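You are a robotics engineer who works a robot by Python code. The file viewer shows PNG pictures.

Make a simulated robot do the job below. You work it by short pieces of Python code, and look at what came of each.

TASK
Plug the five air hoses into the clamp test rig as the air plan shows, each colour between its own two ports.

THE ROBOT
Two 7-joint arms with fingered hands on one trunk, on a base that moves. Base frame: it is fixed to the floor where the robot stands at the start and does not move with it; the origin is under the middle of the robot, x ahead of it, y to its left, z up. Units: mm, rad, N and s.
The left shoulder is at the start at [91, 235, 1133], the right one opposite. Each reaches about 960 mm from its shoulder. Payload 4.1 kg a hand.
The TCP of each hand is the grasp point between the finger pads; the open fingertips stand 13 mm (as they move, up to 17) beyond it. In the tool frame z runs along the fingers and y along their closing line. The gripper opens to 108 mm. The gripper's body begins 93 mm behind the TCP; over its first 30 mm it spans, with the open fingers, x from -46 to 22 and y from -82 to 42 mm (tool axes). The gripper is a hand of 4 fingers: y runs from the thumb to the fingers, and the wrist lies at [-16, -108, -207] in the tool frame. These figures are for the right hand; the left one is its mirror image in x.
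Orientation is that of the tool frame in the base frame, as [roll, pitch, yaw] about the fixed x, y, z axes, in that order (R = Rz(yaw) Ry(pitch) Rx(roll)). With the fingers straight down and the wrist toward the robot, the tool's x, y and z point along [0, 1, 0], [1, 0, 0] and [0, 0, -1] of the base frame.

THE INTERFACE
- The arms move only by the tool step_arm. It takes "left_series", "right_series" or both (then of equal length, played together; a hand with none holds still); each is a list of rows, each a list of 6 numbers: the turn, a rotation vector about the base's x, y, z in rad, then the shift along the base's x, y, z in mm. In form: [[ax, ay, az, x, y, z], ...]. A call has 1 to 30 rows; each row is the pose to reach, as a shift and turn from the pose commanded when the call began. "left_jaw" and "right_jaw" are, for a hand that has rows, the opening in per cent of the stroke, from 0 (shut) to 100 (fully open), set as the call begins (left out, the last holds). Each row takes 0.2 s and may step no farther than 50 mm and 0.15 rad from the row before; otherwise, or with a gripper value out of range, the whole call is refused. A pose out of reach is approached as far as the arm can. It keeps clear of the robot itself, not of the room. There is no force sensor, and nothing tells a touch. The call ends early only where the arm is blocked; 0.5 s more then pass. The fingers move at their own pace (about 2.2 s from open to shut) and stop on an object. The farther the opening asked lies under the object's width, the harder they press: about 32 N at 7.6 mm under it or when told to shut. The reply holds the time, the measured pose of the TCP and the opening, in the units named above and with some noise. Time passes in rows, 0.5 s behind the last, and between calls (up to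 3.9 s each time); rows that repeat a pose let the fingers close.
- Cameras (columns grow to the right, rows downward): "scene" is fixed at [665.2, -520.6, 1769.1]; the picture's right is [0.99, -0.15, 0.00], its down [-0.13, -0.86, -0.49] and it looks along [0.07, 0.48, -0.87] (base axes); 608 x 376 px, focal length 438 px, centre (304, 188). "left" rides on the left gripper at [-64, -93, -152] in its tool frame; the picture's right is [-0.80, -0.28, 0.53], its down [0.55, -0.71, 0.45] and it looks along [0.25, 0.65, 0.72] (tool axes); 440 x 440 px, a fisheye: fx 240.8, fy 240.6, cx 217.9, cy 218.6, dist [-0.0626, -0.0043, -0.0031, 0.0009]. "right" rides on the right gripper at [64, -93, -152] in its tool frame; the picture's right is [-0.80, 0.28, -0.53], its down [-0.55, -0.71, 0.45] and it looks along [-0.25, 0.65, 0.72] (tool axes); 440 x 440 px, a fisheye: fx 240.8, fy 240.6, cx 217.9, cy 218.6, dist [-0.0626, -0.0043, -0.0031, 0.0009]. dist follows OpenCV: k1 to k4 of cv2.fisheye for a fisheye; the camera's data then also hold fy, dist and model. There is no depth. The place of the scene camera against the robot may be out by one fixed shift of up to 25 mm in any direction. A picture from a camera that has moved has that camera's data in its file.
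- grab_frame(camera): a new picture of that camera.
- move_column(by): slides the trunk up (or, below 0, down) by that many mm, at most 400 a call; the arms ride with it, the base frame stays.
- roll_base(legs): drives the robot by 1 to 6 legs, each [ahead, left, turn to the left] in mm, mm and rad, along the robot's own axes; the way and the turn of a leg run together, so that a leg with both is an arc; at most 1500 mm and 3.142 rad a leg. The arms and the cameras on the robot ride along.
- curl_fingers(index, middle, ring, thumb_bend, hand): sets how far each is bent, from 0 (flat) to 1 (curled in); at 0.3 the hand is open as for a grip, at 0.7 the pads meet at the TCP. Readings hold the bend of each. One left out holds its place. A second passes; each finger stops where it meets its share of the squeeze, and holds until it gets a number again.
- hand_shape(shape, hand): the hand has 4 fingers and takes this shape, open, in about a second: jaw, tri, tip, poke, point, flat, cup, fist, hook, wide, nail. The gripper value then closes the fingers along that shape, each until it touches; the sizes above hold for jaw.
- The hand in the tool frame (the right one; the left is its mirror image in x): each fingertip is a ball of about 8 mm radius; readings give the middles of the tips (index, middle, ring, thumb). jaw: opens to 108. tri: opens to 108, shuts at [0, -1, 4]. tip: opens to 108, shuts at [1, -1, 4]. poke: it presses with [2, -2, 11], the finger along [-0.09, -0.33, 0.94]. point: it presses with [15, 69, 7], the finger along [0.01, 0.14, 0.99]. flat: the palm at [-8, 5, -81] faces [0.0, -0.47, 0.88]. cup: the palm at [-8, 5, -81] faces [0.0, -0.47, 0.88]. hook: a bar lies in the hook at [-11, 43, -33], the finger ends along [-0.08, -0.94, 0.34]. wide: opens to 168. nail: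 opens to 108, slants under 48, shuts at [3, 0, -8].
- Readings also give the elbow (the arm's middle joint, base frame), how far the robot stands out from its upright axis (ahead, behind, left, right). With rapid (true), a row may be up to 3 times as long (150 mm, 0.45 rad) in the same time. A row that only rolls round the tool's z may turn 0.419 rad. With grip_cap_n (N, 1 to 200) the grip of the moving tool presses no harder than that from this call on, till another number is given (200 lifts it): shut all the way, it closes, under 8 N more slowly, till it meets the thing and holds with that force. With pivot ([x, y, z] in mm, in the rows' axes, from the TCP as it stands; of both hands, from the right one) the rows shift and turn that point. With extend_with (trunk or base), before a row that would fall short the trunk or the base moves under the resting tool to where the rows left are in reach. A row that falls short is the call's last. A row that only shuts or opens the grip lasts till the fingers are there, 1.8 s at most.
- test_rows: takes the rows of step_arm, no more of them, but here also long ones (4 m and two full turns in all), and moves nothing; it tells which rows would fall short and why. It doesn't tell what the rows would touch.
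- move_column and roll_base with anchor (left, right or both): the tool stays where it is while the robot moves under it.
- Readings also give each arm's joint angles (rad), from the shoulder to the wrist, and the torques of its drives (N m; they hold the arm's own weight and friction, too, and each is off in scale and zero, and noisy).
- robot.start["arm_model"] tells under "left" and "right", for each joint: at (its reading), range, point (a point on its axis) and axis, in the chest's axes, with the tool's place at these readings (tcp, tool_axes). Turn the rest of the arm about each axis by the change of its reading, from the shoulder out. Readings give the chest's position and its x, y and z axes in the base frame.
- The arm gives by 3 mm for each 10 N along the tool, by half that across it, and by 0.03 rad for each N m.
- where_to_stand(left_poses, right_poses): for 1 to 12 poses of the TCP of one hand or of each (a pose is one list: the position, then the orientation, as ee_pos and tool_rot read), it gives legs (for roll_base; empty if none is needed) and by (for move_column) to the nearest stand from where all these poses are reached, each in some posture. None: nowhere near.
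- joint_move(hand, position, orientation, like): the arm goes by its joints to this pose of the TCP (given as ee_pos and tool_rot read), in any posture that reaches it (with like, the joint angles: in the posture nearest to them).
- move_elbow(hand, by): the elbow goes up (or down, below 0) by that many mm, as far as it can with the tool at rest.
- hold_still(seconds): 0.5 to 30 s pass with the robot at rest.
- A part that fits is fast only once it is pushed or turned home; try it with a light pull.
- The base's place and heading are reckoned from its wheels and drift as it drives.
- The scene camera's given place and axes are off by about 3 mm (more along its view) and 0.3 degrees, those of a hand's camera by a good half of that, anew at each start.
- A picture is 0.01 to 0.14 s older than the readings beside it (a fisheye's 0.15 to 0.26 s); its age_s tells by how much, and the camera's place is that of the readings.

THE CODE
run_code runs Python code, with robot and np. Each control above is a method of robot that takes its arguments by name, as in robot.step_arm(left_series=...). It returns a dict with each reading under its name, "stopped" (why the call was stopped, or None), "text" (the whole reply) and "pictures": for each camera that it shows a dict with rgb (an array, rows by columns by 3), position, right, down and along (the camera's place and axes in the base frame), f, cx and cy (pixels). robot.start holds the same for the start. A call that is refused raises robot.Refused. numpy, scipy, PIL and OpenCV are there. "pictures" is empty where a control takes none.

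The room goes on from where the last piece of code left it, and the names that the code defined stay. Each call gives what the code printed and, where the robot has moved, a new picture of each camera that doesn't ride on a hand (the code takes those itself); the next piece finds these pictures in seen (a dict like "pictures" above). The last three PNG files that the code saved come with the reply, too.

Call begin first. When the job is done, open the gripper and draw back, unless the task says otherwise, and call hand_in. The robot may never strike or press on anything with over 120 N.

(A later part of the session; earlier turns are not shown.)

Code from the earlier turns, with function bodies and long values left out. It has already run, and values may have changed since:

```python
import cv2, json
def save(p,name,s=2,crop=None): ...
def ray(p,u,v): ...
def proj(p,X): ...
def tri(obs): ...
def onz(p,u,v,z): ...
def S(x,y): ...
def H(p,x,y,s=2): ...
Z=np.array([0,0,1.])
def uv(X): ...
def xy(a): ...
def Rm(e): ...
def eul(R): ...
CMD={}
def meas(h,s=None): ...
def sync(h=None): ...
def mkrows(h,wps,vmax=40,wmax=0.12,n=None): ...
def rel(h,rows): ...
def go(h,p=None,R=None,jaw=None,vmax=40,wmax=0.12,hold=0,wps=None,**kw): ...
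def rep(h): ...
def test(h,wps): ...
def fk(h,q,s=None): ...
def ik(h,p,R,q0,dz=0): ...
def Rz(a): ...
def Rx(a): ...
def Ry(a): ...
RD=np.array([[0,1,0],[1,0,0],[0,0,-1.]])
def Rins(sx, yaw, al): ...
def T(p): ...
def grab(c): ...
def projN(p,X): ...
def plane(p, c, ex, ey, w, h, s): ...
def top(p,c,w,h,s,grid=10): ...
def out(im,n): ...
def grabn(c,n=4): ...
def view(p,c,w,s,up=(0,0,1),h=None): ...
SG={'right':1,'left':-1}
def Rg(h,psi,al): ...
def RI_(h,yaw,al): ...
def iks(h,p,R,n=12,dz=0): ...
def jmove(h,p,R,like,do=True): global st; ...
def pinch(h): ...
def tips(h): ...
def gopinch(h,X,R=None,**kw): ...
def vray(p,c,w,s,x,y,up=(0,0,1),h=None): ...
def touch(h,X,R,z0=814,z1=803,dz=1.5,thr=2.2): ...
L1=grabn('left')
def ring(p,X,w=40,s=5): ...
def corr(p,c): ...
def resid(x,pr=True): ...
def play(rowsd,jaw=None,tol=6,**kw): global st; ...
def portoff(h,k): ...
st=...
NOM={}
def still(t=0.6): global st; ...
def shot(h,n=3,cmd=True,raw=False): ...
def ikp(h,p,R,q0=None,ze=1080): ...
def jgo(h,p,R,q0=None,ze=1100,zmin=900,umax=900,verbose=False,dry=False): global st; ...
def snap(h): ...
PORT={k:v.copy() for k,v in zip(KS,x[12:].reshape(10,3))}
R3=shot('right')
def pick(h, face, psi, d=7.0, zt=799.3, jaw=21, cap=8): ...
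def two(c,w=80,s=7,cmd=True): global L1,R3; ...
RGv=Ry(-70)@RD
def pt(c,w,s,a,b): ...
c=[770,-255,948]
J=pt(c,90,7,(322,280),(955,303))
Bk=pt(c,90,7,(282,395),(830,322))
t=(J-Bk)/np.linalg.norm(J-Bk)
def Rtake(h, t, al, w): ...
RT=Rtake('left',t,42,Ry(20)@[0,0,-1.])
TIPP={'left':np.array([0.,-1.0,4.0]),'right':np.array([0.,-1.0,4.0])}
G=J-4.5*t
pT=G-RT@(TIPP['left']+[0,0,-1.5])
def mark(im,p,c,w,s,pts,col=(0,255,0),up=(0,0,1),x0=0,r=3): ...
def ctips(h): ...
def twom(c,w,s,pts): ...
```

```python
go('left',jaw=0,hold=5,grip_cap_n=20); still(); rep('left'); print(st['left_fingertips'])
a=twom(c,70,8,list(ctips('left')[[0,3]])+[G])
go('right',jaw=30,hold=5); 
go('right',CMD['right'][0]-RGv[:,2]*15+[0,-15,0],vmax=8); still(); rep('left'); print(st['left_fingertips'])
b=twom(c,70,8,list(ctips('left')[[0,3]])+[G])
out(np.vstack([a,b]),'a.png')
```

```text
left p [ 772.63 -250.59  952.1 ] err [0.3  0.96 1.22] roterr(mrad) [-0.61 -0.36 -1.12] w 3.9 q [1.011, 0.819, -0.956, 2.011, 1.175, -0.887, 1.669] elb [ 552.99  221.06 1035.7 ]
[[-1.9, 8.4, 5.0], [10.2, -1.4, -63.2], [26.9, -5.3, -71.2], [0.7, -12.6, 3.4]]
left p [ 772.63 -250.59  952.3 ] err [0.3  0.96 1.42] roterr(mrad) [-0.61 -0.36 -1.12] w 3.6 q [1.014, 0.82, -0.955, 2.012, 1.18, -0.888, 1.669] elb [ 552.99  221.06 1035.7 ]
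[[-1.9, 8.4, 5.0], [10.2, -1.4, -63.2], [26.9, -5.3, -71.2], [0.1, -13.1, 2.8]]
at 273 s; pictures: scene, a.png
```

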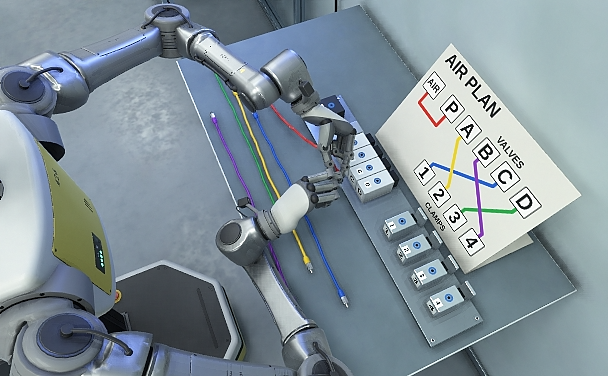

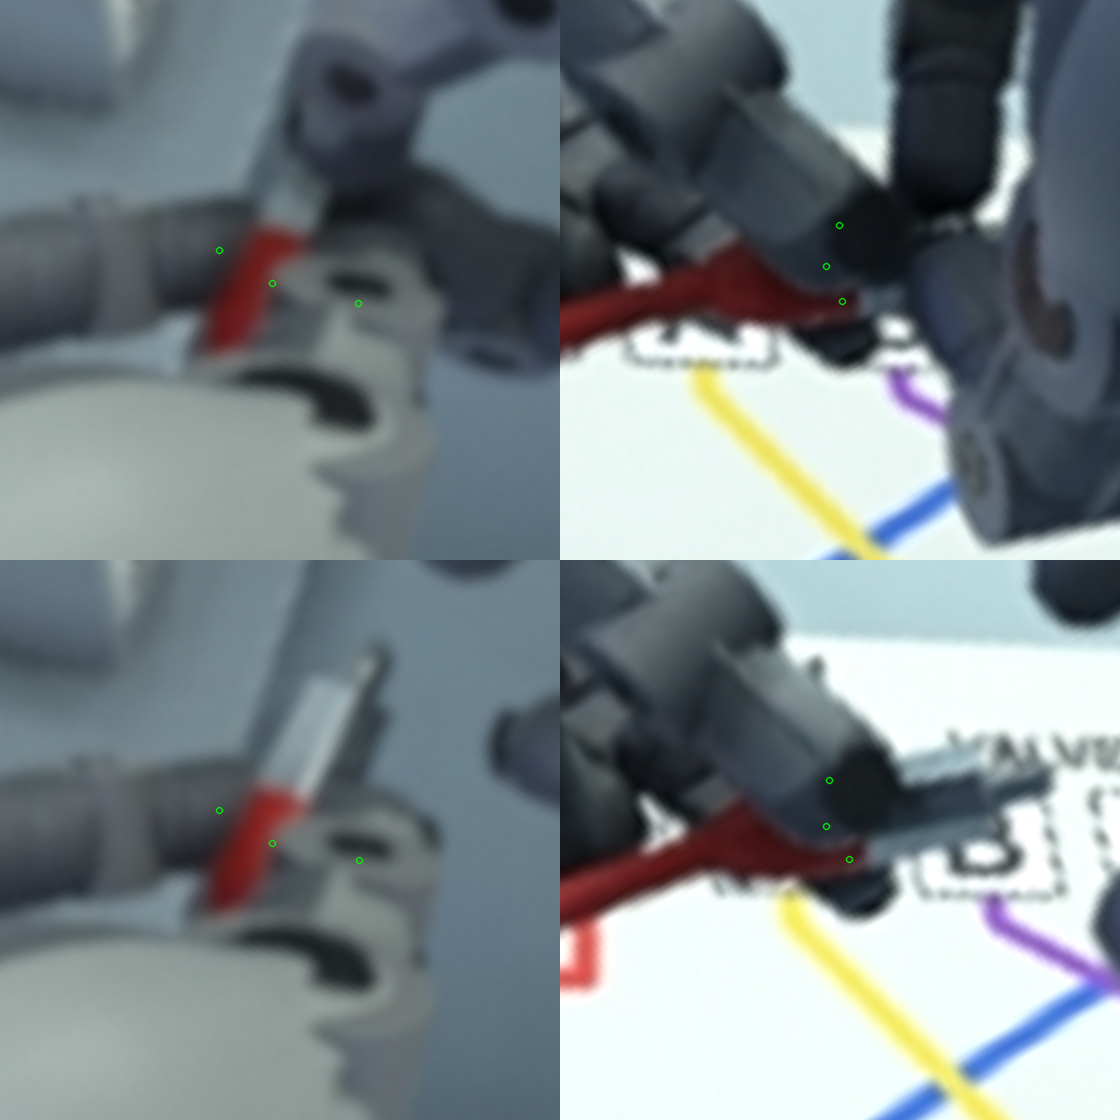

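```python
Tp=pt(c,70,8,(378,652-560),(1050,780-560)); J=pt(c,70,8,(295,797-560),(860,822-560))
t=(Tp-J)/np.linalg.norm(Tp-J); print(np.linalg.norm(Tp-J))
HOLD={}
def sethold(h,Tp,t):
    p,R=CMD[h]; HOLD[h]=(R.T@(Tp-p),R.T@t); print('hold',HOLD[h],'alpha',np.degrees(np.arcsin(HOLD[h][1][2])))
sethold('left',Tp,t)
def Rplug(h,yaw):
    tt=HOLD[h][1]; f=np.array([0,0,1.])-tt*tt[2]; f/=np.linalg.norm(f); F=Rz(yaw)@[1,0,0]
    return np.c_[-Z,F,np.cross(-Z,F)]@np.c_[tt,f,np.cross(tt,f)].T
def ptip(h,X,R): return np.array(X,float)-R@HOLD[h][0]
go('right',CMD['right'][0]+[-30,-80,20],vmax=20)
go('right',[740,-430,1020],Rg('right',90,20),vmax=25)
Rp=Rplug('left',0); Rmid=Rplug('left',45)
w=[(ptip('left',[790,-230,940],Rmid),Rmid),(ptip('left',[800,-150,920],Rp),Rp)]
print(test('left',w)); print(test('left',[(ptip('left',[800,-150,920],Rp),Rp)]))
```

```text
[ 764.31 -280.78  955.52] [0.2, 0.2]
[ 769.62 -258.54  950.87] [1.2, 1.2]
23.33203540375187
hold (array([-20.38,  -4.91,  22.38]), array([-0.71, -0.14,  0.69])) alpha 43.79769043906501
every row is in reach
left fingertips at the last pose, as now bent (base frame): [[815.0, 61.0, 947.0], [771.0, 62.0, 1001.0], [774.0, 69.0, 1018.0], [807.0, 81.0, 947.0]]
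every row is in reach
left fingertips at the last pose, as now bent (base frame): [[815.0, 61.0, 947.0], [771.0, 62.0, 1001.0], [774.0, 69.0, 1018.0], [807.0, 81.0, 947.0]]
at 278 s; pictures: scene
```

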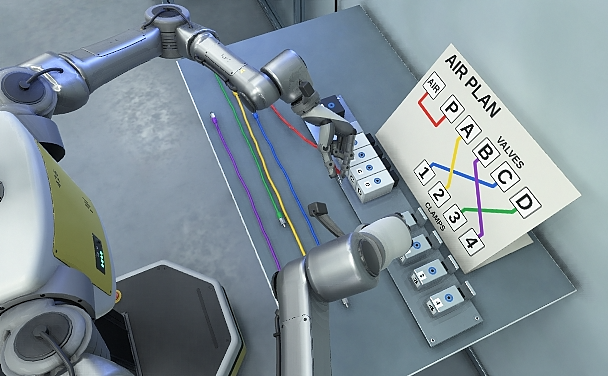

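```python
go('left',wps=[(ptip('left',[810,-170,910],Rp),Rp)],vmax=15,wmax=0.08); still(); rep('left'); print(st['left_fingertips'])
jgo('right',[790,-330,960],RI_('right',20,25),verbose=True); still()
c=[810,-170,925]
out(two(c,70,8),'a.png'); save(R3,'r.png')
```

```text
left p [ 808.77 -171.16  942.7 ] err [ 0.43 -0.43  2.09] roterr(mrad) [ 3.63  5.75 -1.47] w 3.3 q [1.157, 1.002, -1.372, 2.166, 0.276, -0.721, 0.354] elb [ 542.23  261.61 1095.9 ]
[[-1.9, 8.4, 5.0], [10.2, -1.4, -63.2], [26.9, -5.3, -71.2], [-0.1, -11.8, 2.9]]
ik [ 1.06  1.22 -1.38  2.1   0.15 -0.09 -0.1 ] 0.0 0.41 path [ 735.6  -429.49  960.  ] [ 797.78 -330.   1023.58]
at 289 s; pictures: scene, a.png, r.png
```

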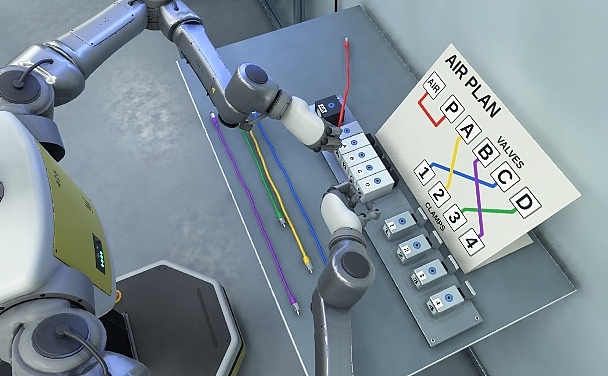

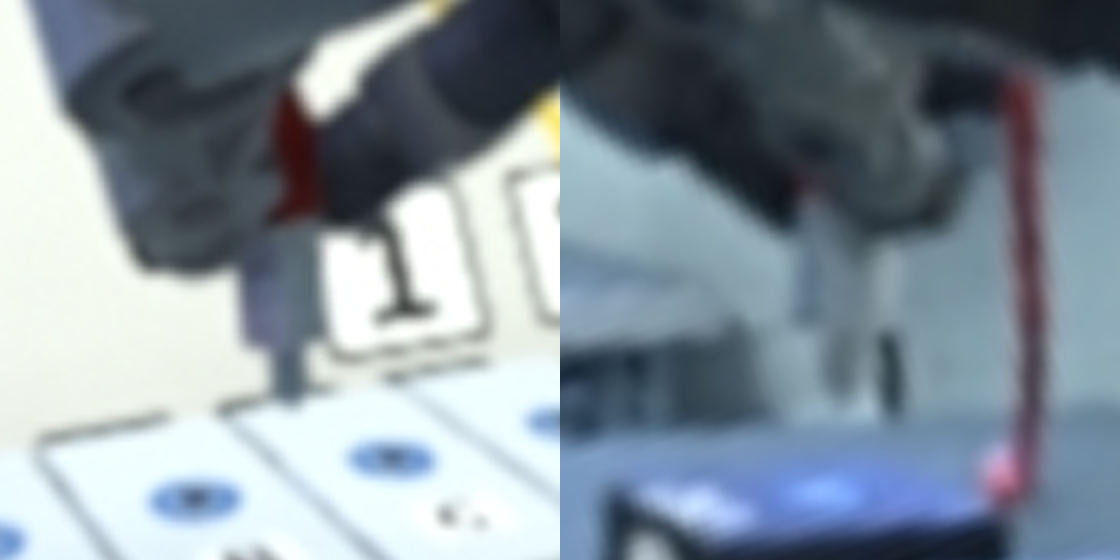

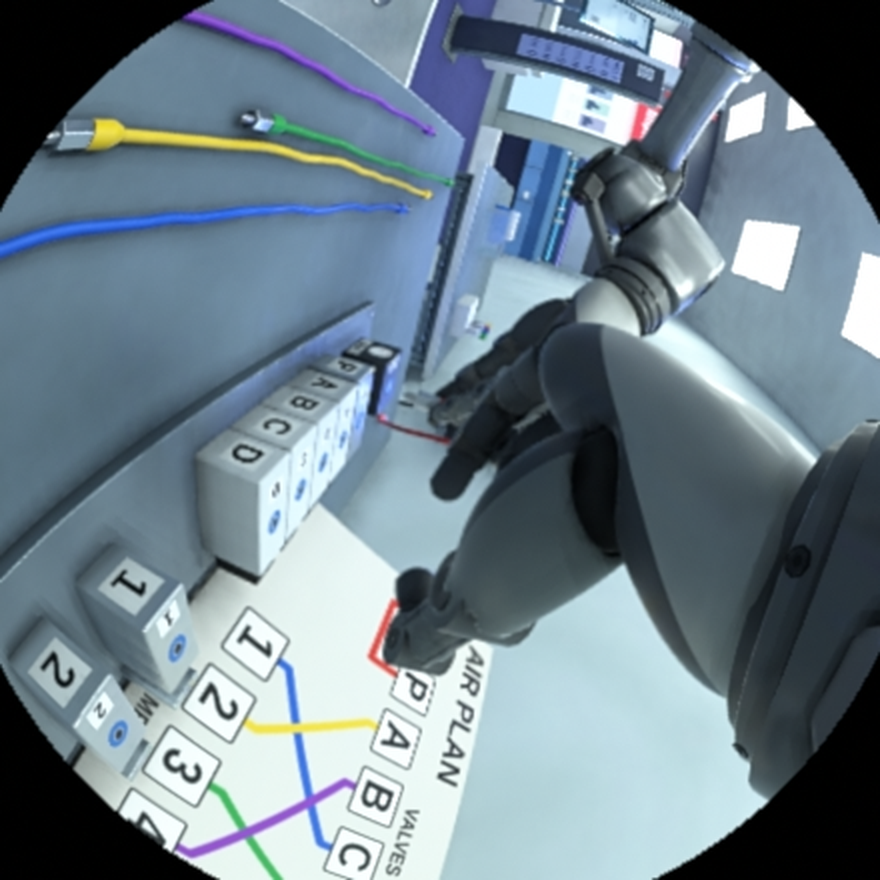

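```python
go('right',[700,-420,1000],RI_('right',20,5),vmax=25); still(); rep('right')
R3=shot('right'); out(view(R3,[860,0,950],600,1.8,h=450),'a.png')
S1=T(robot.grab_frame(camera='scene')['pictures']['scene']); save(S1,'s.png',4,(220,0,420,220))
print(onz(S1,347,42,805))
```

```text
right p [ 699.72 -420.69  999.8 ] err [-0.28 -0.69 -0.2 ] roterr(mrad) [-3.5   4.59 -0.52] w 32.7 q [0.211, 1.293, -0.593, 2.278, -0.173, 0.113, -0.237] elb [ 295.34 -822.13 1021.6 ]
[1055.53  234.73  805.  ]
at 291 s; pictures: scene, a.png, s.png
```

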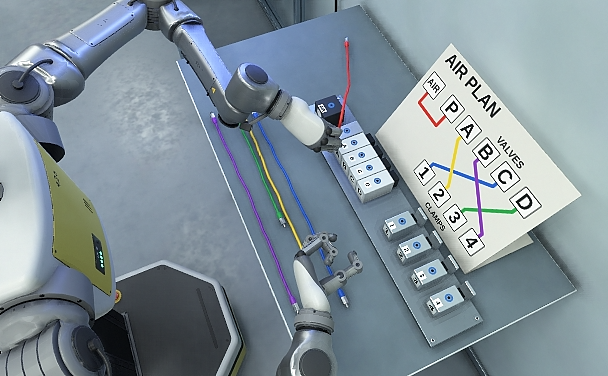

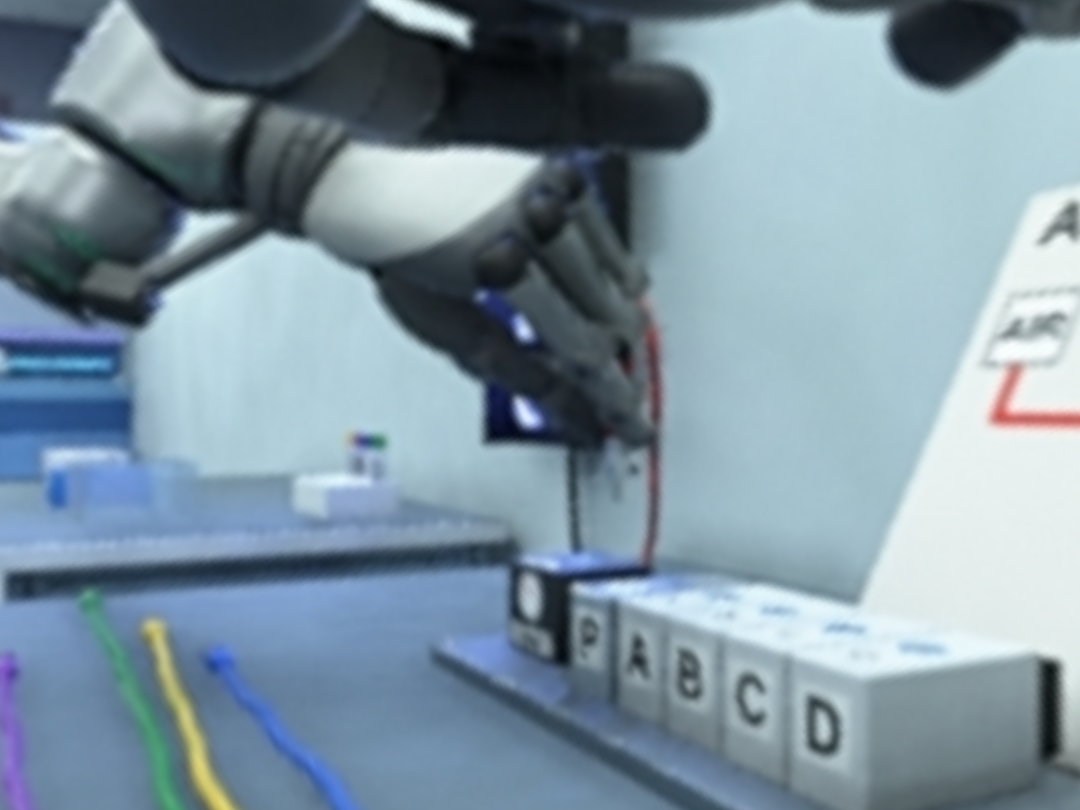

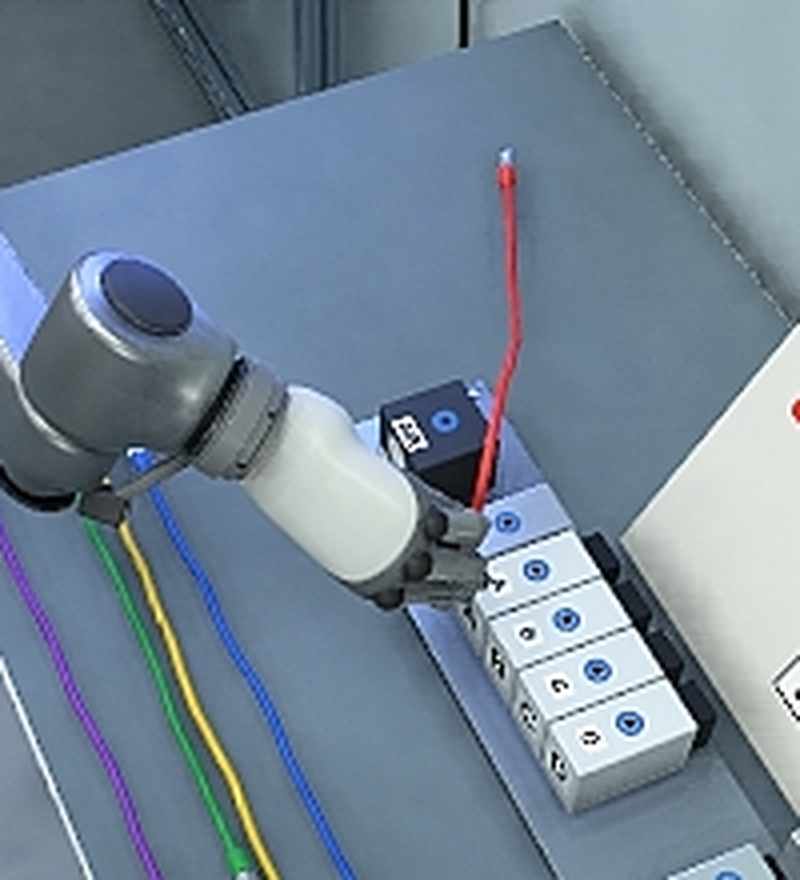

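```python
Rp=Rplug('left',50)
w=[(ptip('left',[790,-170,910],Rp),Rp)]
print(test('left',w+[(ptip('left',PORT['P'],Rp),Rp)]))
go('left',wps=w,vmax=10,wmax=0.06); still(1.5); rep('left')
S1=T(robot.grab_frame(camera='scene')['pictures']['scene']); save(S1,'s.png',4,(200,0,420,220))
```

```text
every row is in reach
left fingertips at the last pose, as now bent (base frame): [[883.0, 131.0, 888.0], [854.0, 98.0, 942.0], [851.0, 105.0, 960.0], [864.0, 137.0, 888.0]]
left p [ 789.56 -173.1   940.2 ] err [ 0.06 -1.36 -0.41] roterr(mrad) [-1.61  0.08 -1.78] w 2.6 q [1.182, 0.571, -1.344, 2.096, 0.18, -1.845, 0.813] elb [ 604.32  117.27 1040.1 ]
at 297 s; pictures: scene, s.png
```

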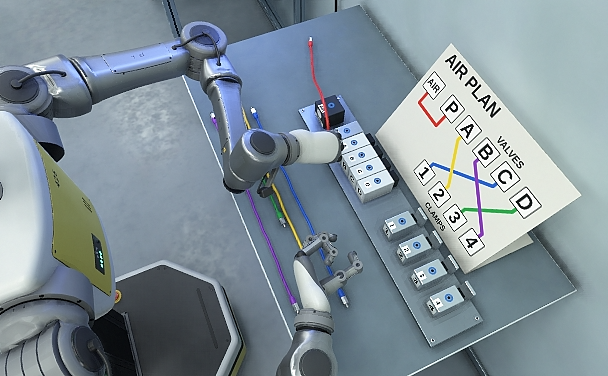

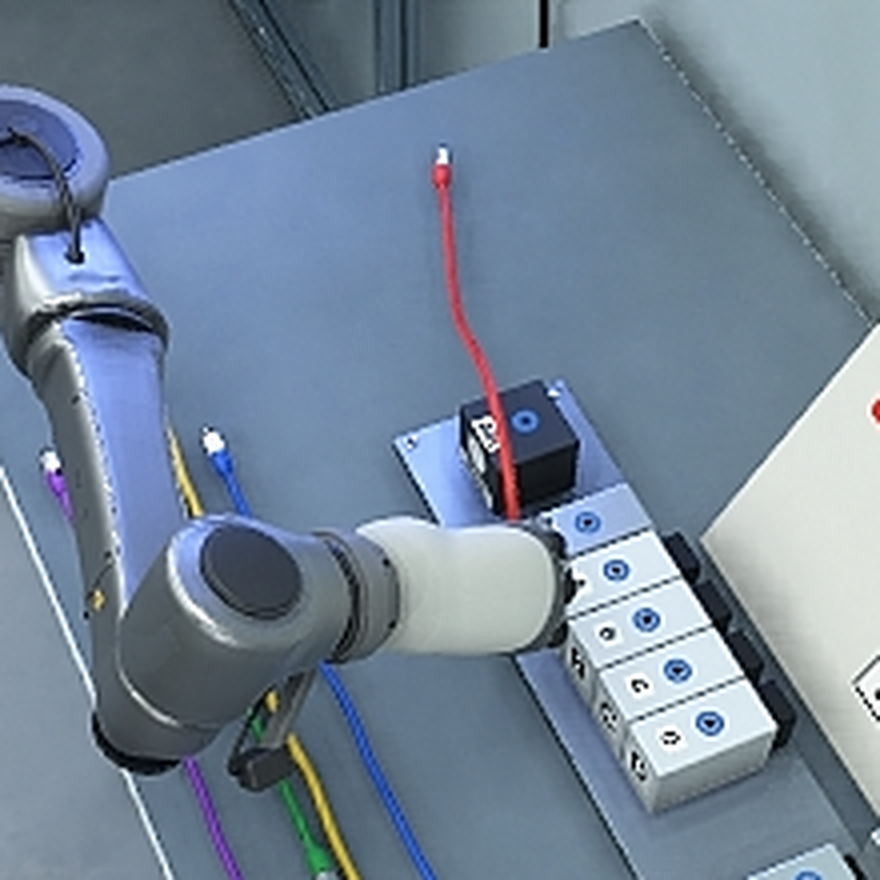

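```python
Rp=Rplug('left',20)
go('left',wps=[(ptip('left',PORT['P']+[0,0,40],Rp),Rp),(ptip('left',PORT['P']+[0,0,15],Rp),Rp)],vmax=12,wmax=0.06); rep('left')
go('right',jaw=8,hold=4)
Ro=RI_('right',20,12)
jgo('right',[850,-290,960],Ro,verbose=True)
go('right',[880,-245,950],vmax=15); still(); rep('right')
c=PORT['P']+[0,0,18]
out(twom(c,70,8,[PORT['P'],PORT['P']+[0,0,15]]),'a.png'); save(R3,'r.png'); print(R3['position']-c,L1['position']-c)
```

```text
left p [ 876.28 -105.1   907.5 ] err [-0.28  1.5   0.4 ] roterr(mrad) [ 6.1   3.86 -0.4 ] w 2.7 q [1.068, 0.932, -1.321, 1.983, 0.168, -0.908, 0.492] elb [ 540.85  247.26 1062.4 ]
ik [ 0.87  0.96 -1.15  1.86 -0.09 -0.03 -0.16] 0.0 0.66 path [ 694.86 -420.19  960.  ] [ 850.   -290.   1002.55]
right p [ 879.51 -242.77  948.6 ] err [-0.49  2.23 -1.4 ] roterr(mrad) [3.92 1.76 0.14] w 9.1 q [0.932, 0.838, -1.18, 1.754, -0.086, -0.054, -0.166] elb [ 518.23 -679.61 1009.6 ]
[-120.15 -278.83   40.07] [-184.3    16.93   72.41]
at 309 s; pictures: scene, a.png, r.png
```

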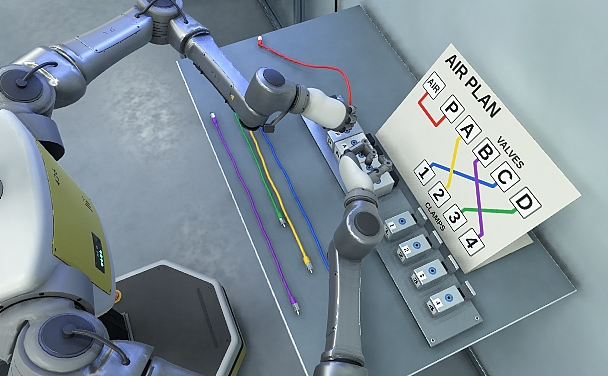

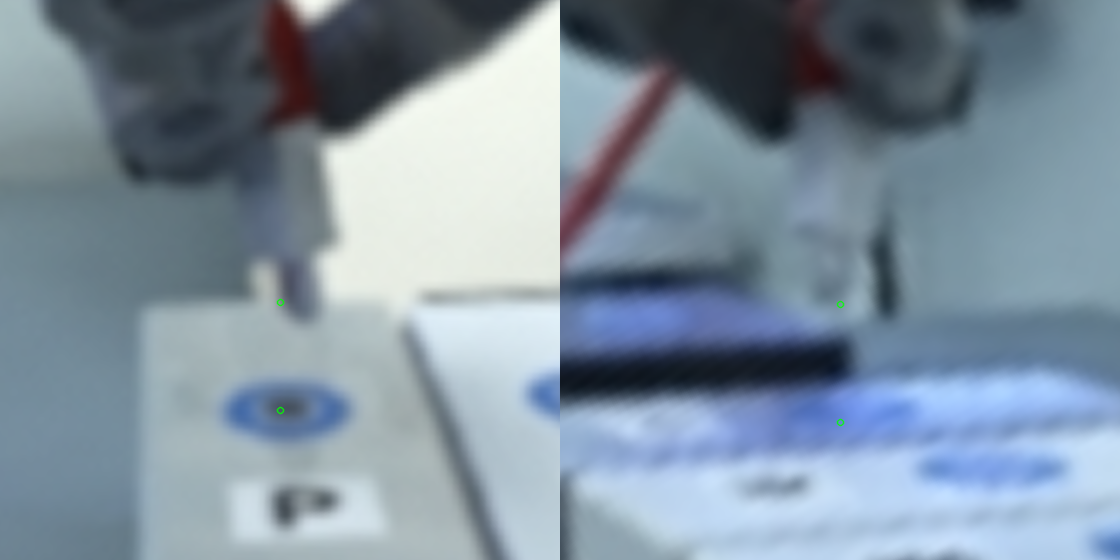

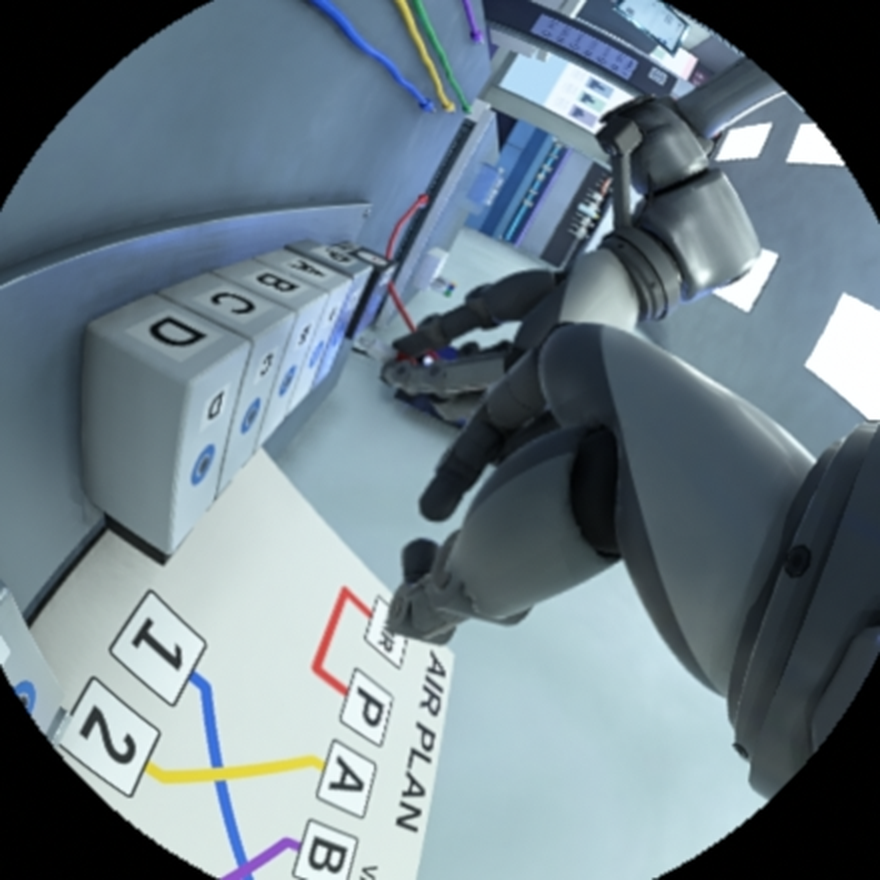

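```python
def campose(h,C,R): return np.array(C,float)-R@NOM[h][0]
Ro=RI_('right',-18,25); po=campose('right',PORT['P']+[-105,-185,90],Ro); print(po)
w=[(po+[-30,-40,15],Ro),(po,Ro)]
print(test('right',w)); print(ikp('right',po,Ro))
go('right',wps=w,vmax=20,wmax=0.1); still(); rep('right')
out(twom(c,70,8,[PORT['P'],PORT['P']+[0,0,15]]),'a.png'); save(R3,'r.png')
```

```text
[ 957.97 -253.05  946.98]
every row is in reach
right fingertips at the last pose, as now bent (base frame): [[984.0, 26.0, 947.0], [949.0, 10.0, 978.0], [948.0, 6.0, 997.0], [982.0, 0.0, 950.0]]
(array([ 1.25,  0.67, -1.44,  1.63,  0.04, -0.8 ,  0.3 ]), np.float64(0.00035389979832377294), np.float64(0.8804242793135915))
right p [ 958.28 -252.47  947.2 ] err [0.31 0.58 0.22] roterr(mrad) [3.82 1.34 1.92] w 9.1 q [1.112, 0.616, -1.225, 1.658, 0.066, -0.853, 0.065] elb [ 578.63 -592.79 1024.1 ]
at 312 s; pictures: scene, a.png, r.png
```

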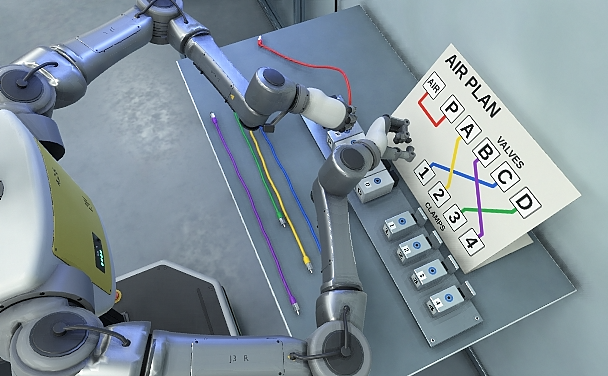

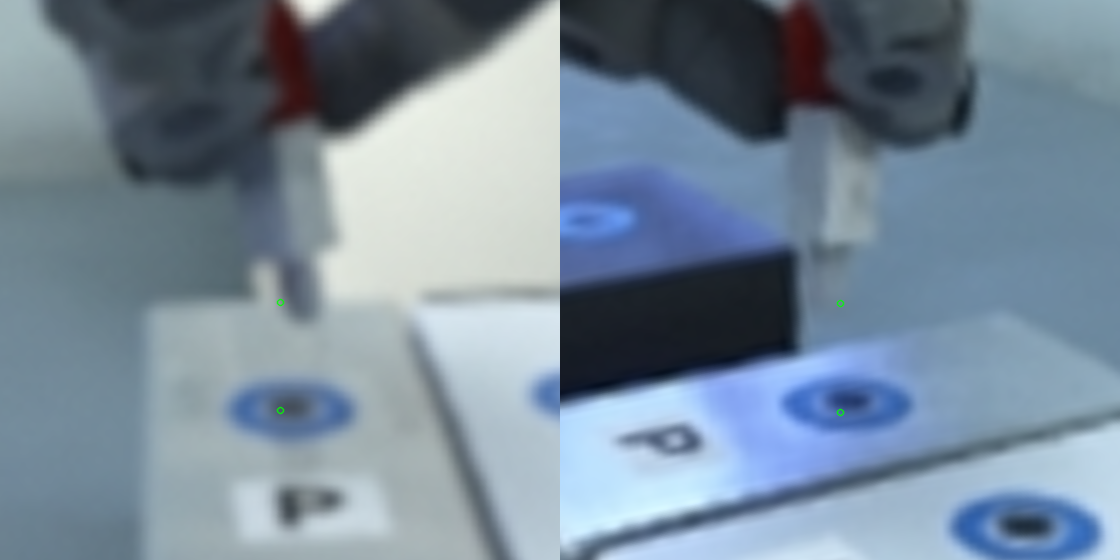

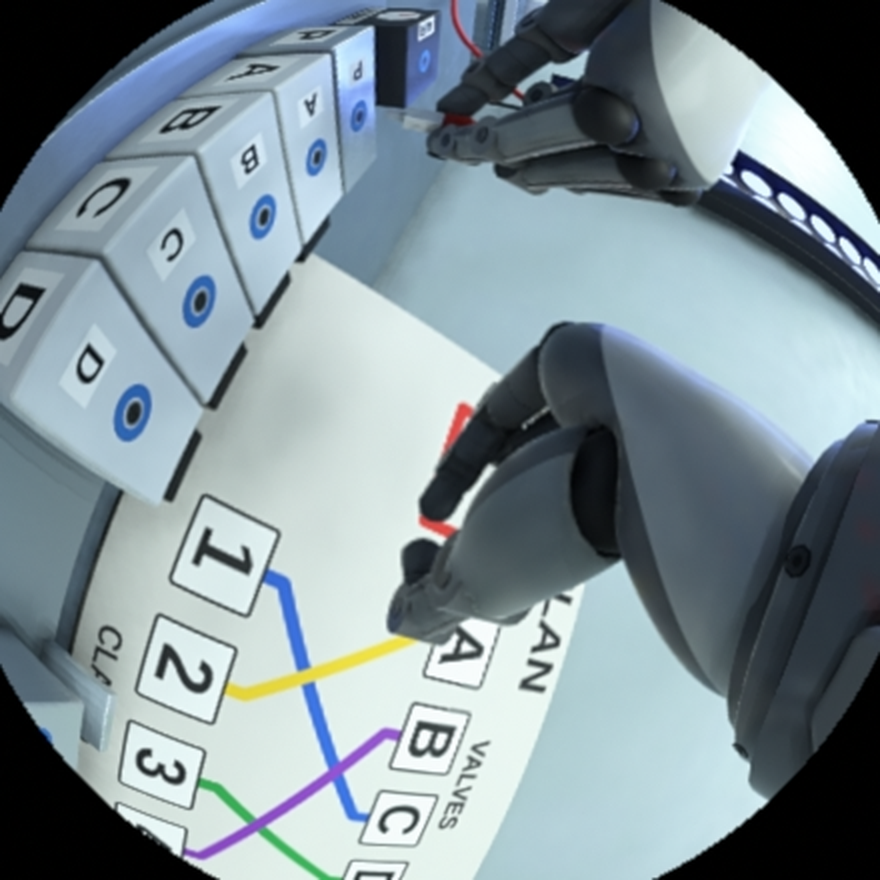

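```python
def vpix(p,c,w,s,X):
    c=np.array(c,float); d=c-p['position']; D=np.linalg.norm(d); d/=D; ex=np.cross(d,Z); ex/=np.linalg.norm(ex); ey=np.cross(d,ex)
    q=np.array(X)-p['position']; q=q*D/(q@d); return np.array([(q@ex+w/2)*s,(q@ey+w/2)*s])
def fixcam(p,k,px=None):
    # shift the camera sideways so that it sees port k where it should be
    if px is None:
        r=ring(p,PORT[k]); 
        if r is None: print('no ring'); return p
        px=proj(p,r[0])
    o,d=ray(p,*px); e=(PORT[k]-o); e=e-d*(e@d); q=dict(p); q['position']=o+e; print('cam shift',e); return q
L1=fixcam(L1,'P');R3=fixcam(R3,'P')
def guide(c,w,s,k,hs=(0,9,25)):
    ims=[]
    for p in (L1,R3):
        im=np.ascontiguousarray(view(p,c,w,s))
        a=vpix(p,c,w,s,PORT[k]-[0,0,8]); b=vpix(p,c,w,s,PORT[k]+[0,0,60])
        for f in np.linspace(0,1,35): cv2.circle(im,tuple(int(round(v)) for v in a+(b-a)*f),1,(0,255,0),-1)
        ims.append(im)
    return np.hstack(ims)
out(guide(c,60,10,'P'),'a.png')
```

```text
cam shift [ 0.06  1.24 -0.12]
cam shift [-0.81 -0.06 -1.05]
at 312 s; pictures: a.png
```

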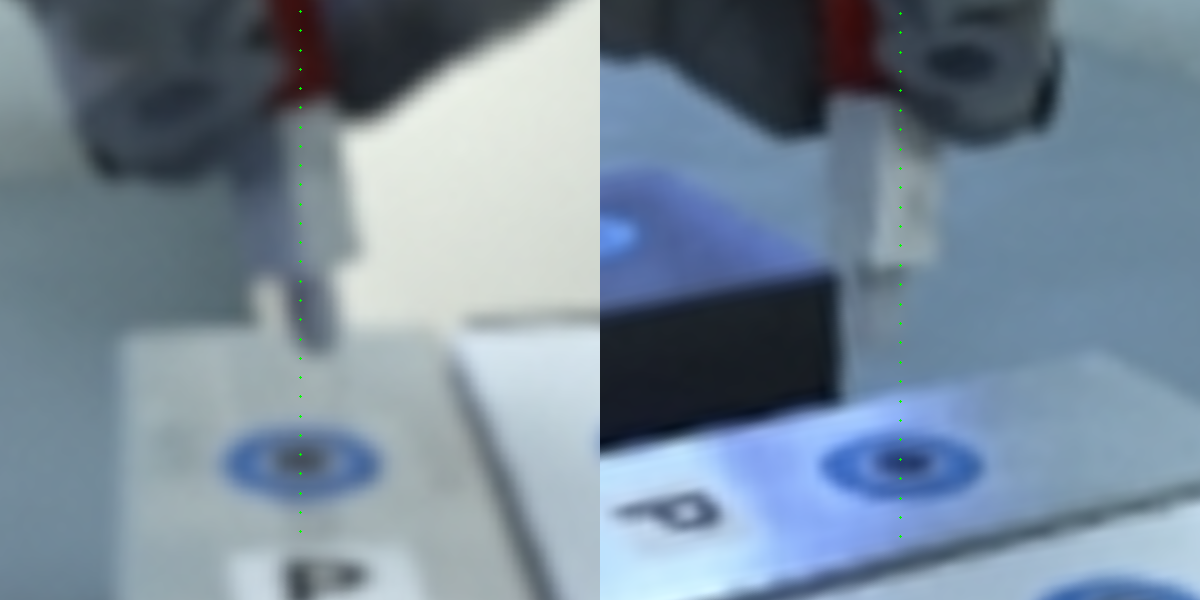

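```python
Tp=pt(c,60,10,(316,349),(880,338)); J=pt(c,60,10,(277,110),(887,90))
t=(Tp-J)/np.linalg.norm(Tp-J); print(t,np.linalg.norm(Tp-J),Tp-PORT['P'])
sethold('left',Tp,t)
Rp=Rplug('left',20)
go('left',ptip('left',PORT['P']+[0,0,10],Rp),Rp,vmax=5,wmax=0.05)
go('left',ptip('left',PORT['P']+[0,0,3],Rp),Rp,vmax=4); still()
def look(k,dz=12,w=50,s=12,cmd=True,fix=True,name='a.png'):
    global L1,R3,c,W,SS
    L1=shot('left',4,cmd);R3=shot('right',4,cmd)
    if fix: L1=fixcam(L1,k);R3=fixcam(R3,k)
    c=PORT[k]+[0,0,dz];W=w;SS=s; im=guide(c,w,s,k)
    if name: out(im,name)
    return im
look('P');
```

```text
[ 874.73 -106.54  875.93] [0.5, 0.5]
[ 877.62 -103.01  899.93] [0.6, 0.6]
[-0.12 -0.14 -0.98] 24.429851308844807 [-3.14 -1.2  14.44]
hold (array([-23.06,  -5.4 ,  20.35]), array([-0.82, -0.07,  0.56])) alpha 34.3516443518666
no ring
cam shift [-0.56 -0.15 -0.95]
at 317 s; pictures: scene, a.png
```

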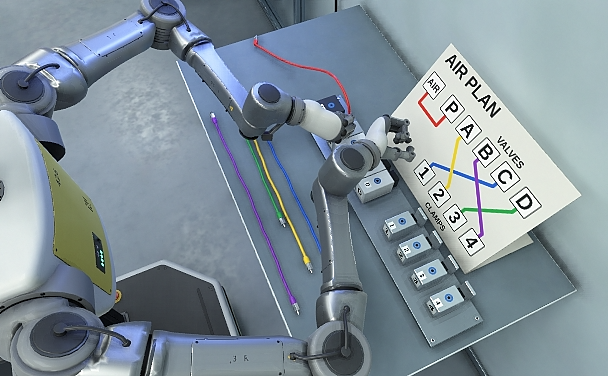

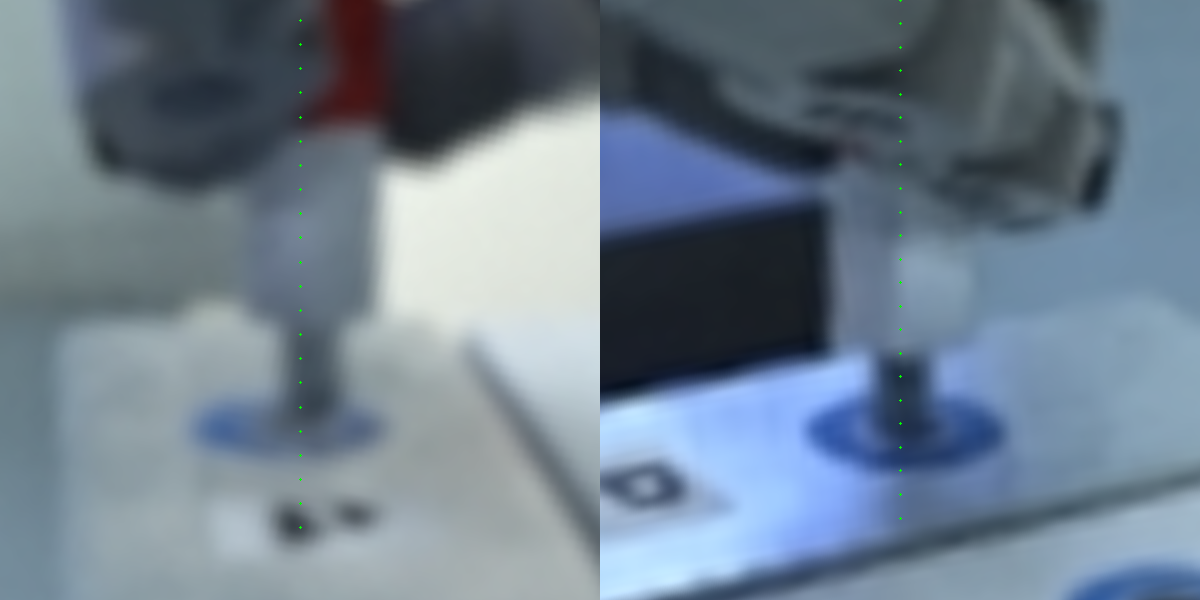

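```python
def lat(eL,eR):
    A=[]
    for p in (L1,R3):
        d=c-p['position']; ex=np.cross(d,Z); ex/=np.linalg.norm(ex); A.append(ex[:2])
    return np.r_[np.linalg.solve(np.array(A),-np.array([eL,eR])),0]
def nudge(h,eL,eR,dz=0):
    d=lat(eL,eR)+[0,0,dz]; print('nudge',d); go(h,CMD[h][0]+d,vmax=3,hold=1); still(0.8)
nudge('left',1.8,-0.15,0.5); look('P',fix=False);
```

```text
nudge [1.14 1.68 0.5 ]
at 319 s; pictures: scene, a.png
```

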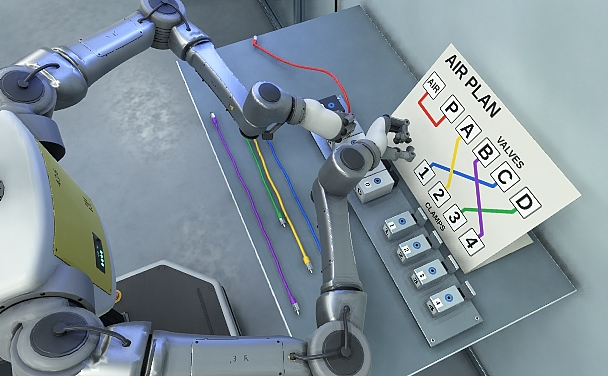

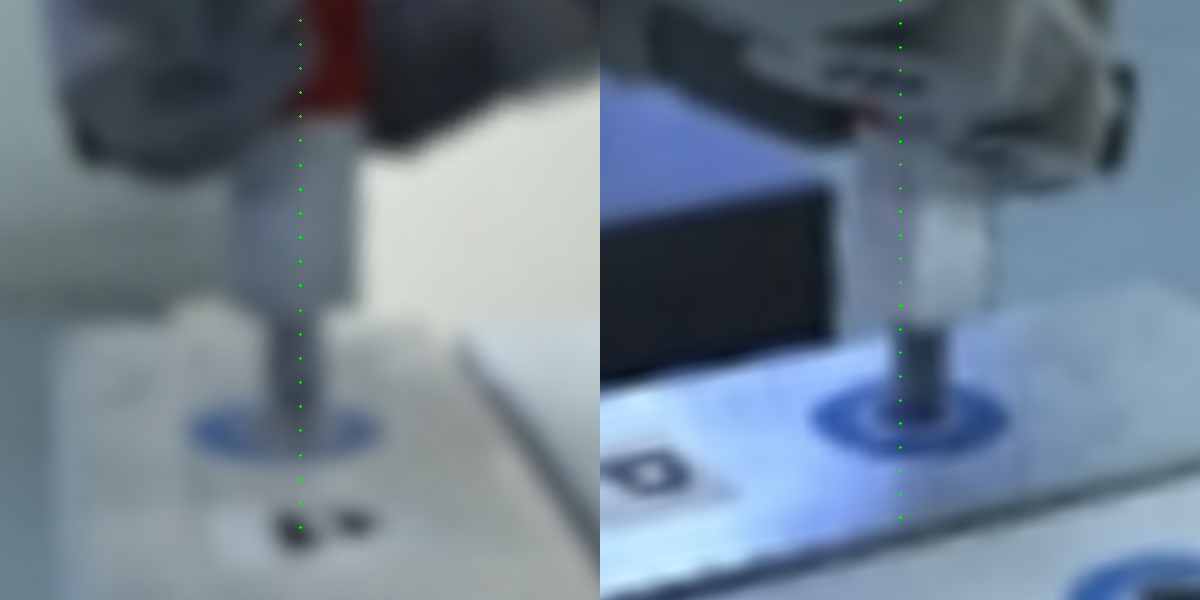

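```python
nudge('left',0.65,0.75,0); a=look('P',fix=False,name=None,w=46)
tq0=np.array(st['left_joint torques']); e0=meas('left')[0]-CMD['left'][0]
def down(h,d,v=1.5):
    go(h,CMD[h][0]-[0,0,d],vmax=v,hold=1,tol=15); still(0.6)
    print('err',meas(h)[0]-CMD[h][0],'dtq',np.array(st[h+'_joint torques'])-tq0,'tips',np.array(st[h+'_fingertips'])[[0,3]].ravel())
down('left',5); b=look('P',fix=False,name=None,w=46); out(np.vstack([a,b]),'a.png')
```

```text
nudge [-0.45  0.71  0.  ]
err [ 0.64 -0.73  0.78] dtq [-1.64 -0.48 -3.16 -1.24  0.53 -0.04  0.06] tips [ -0.6   8.1   5.5   0.7 -13.3   3. ]
at 323 s; pictures: scene, a.png
```

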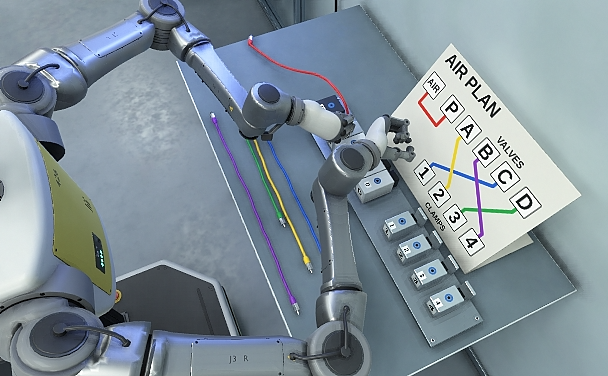

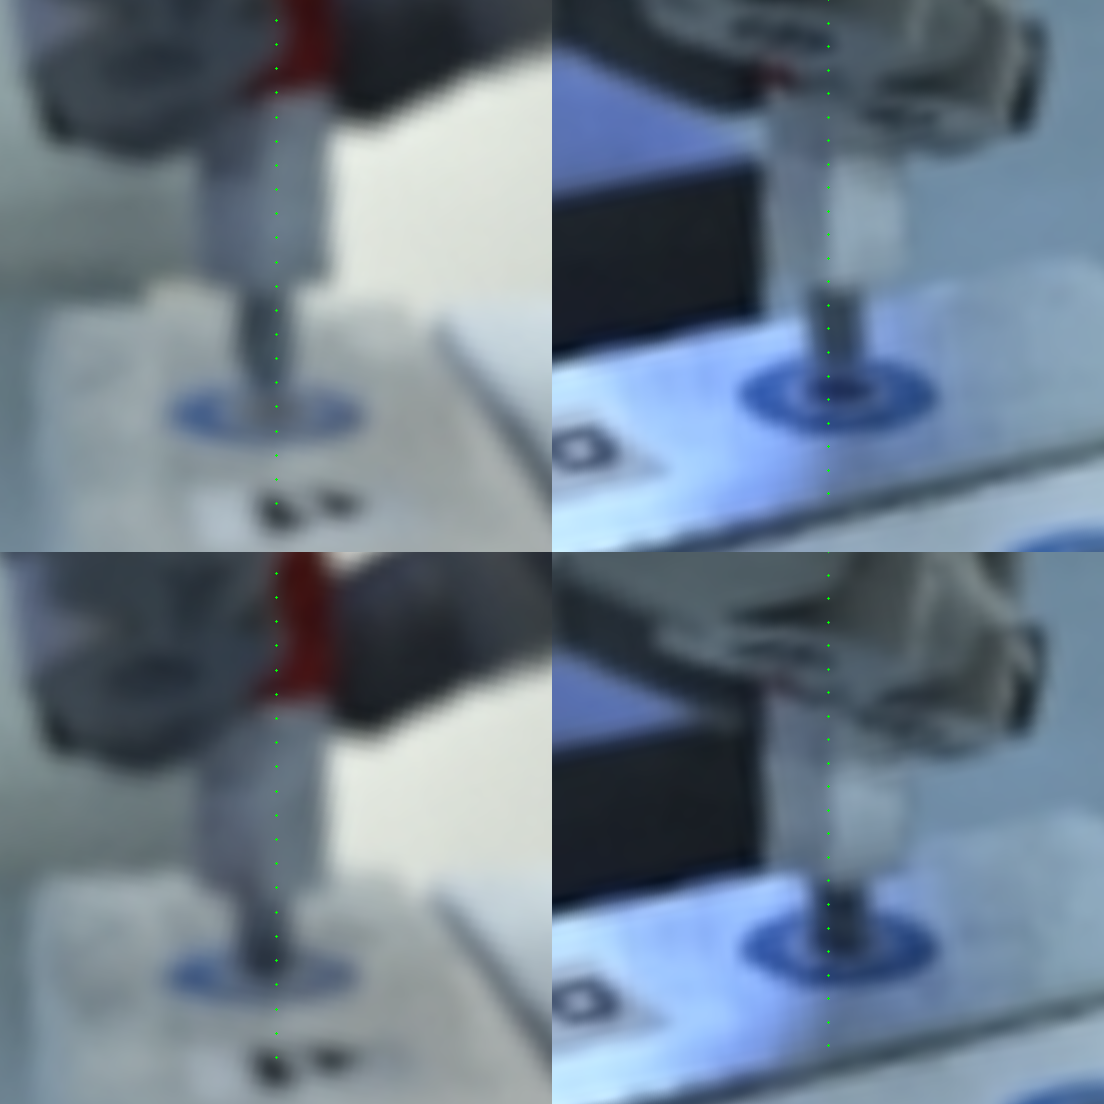

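```python
down('left',2.5); a=look('P',fix=False,name=None,w=46)
down('left',2.5); b=look('P',fix=False,name=None,w=46); out(np.vstack([a,b]),'a.png')
```

```text
err [ 0.51 -0.07  2.88] dtq [-1.49 -0.62 -3.67 -0.78  0.67  0.03  0.11] tips [ -0.6   8.1   5.5   0.7 -13.3   3. ]
err [ 0.8  -0.15  4.18] dtq [-2.59 -0.35 -5.32 -0.99  1.17  0.05  0.12] tips [ -0.6   8.1   5.5   0.7 -13.3   3. ]
at 327 s; pictures: scene, a.png
```

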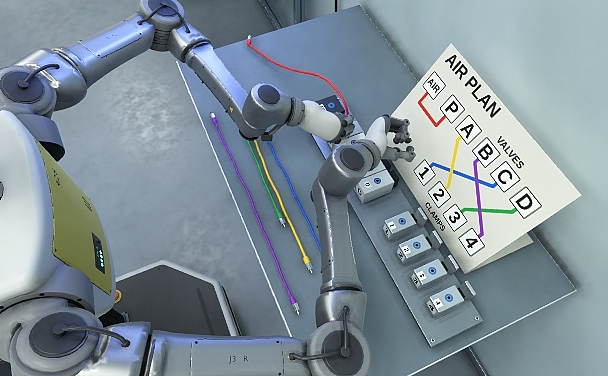

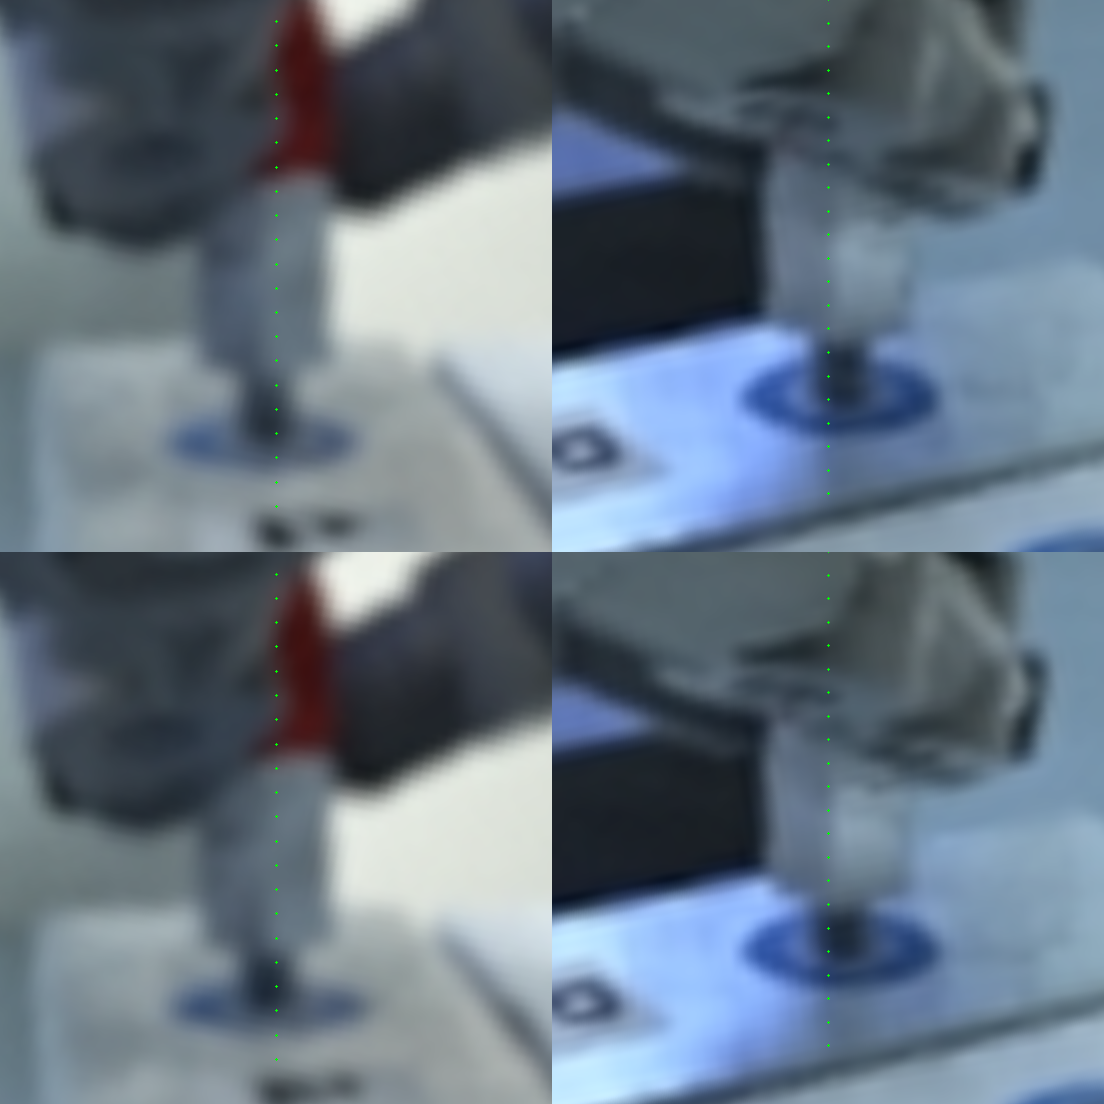

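```python
def force(h,dq):
    q=np.array(st[h+'_joint angles']); J=np.array([(fk(h,q+1e-4*np.eye(7)[i])[0]-fk(h,q)[0])/1e-4 for i in range(7)])/1000
    w=np.array([1,1,1,1,2,2,2.]); return np.linalg.lstsq(J*w[:,None],dq*w,rcond=None)[0]
def down(h,d,v=1.5):
    go(h,CMD[h][0]-[0,0,d],vmax=v,hold=1,tol=15); still(0.6); dq=np.array(st[h+'_joint torques'])-tq0
    print('err',meas(h)[0]-CMD[h][0],'dtq',dq,'F',force(h,dq),'tips',np.array(st[h+'_fingertips'])[[0,3]].ravel())
down('left',2.5); a=look('P',fix=False,name=None,w=46)
down('left',2.5); b=look('P',fix=False,name=None,w=46); out(np.vstack([a,b]),'a.png')
```

```text
err [-0.12 -0.1   5.38] dtq [-4.65 -0.63 -9.01 -1.27  1.81  0.23  0.26] F [  0.29  -0.28 -11.37] tips [ -0.6   8.1   5.5   0.7 -13.3   3. ]
err [-0.87 -0.2   4.38] dtq [-4.55 -0.31 -8.01 -1.37  1.61  0.18  0.31] F [  0.35   0.09 -10.42] tips [ -0.6   8.1   5.5   0.7 -13.3   3. ]
at 330 s; pictures: scene, a.png
```

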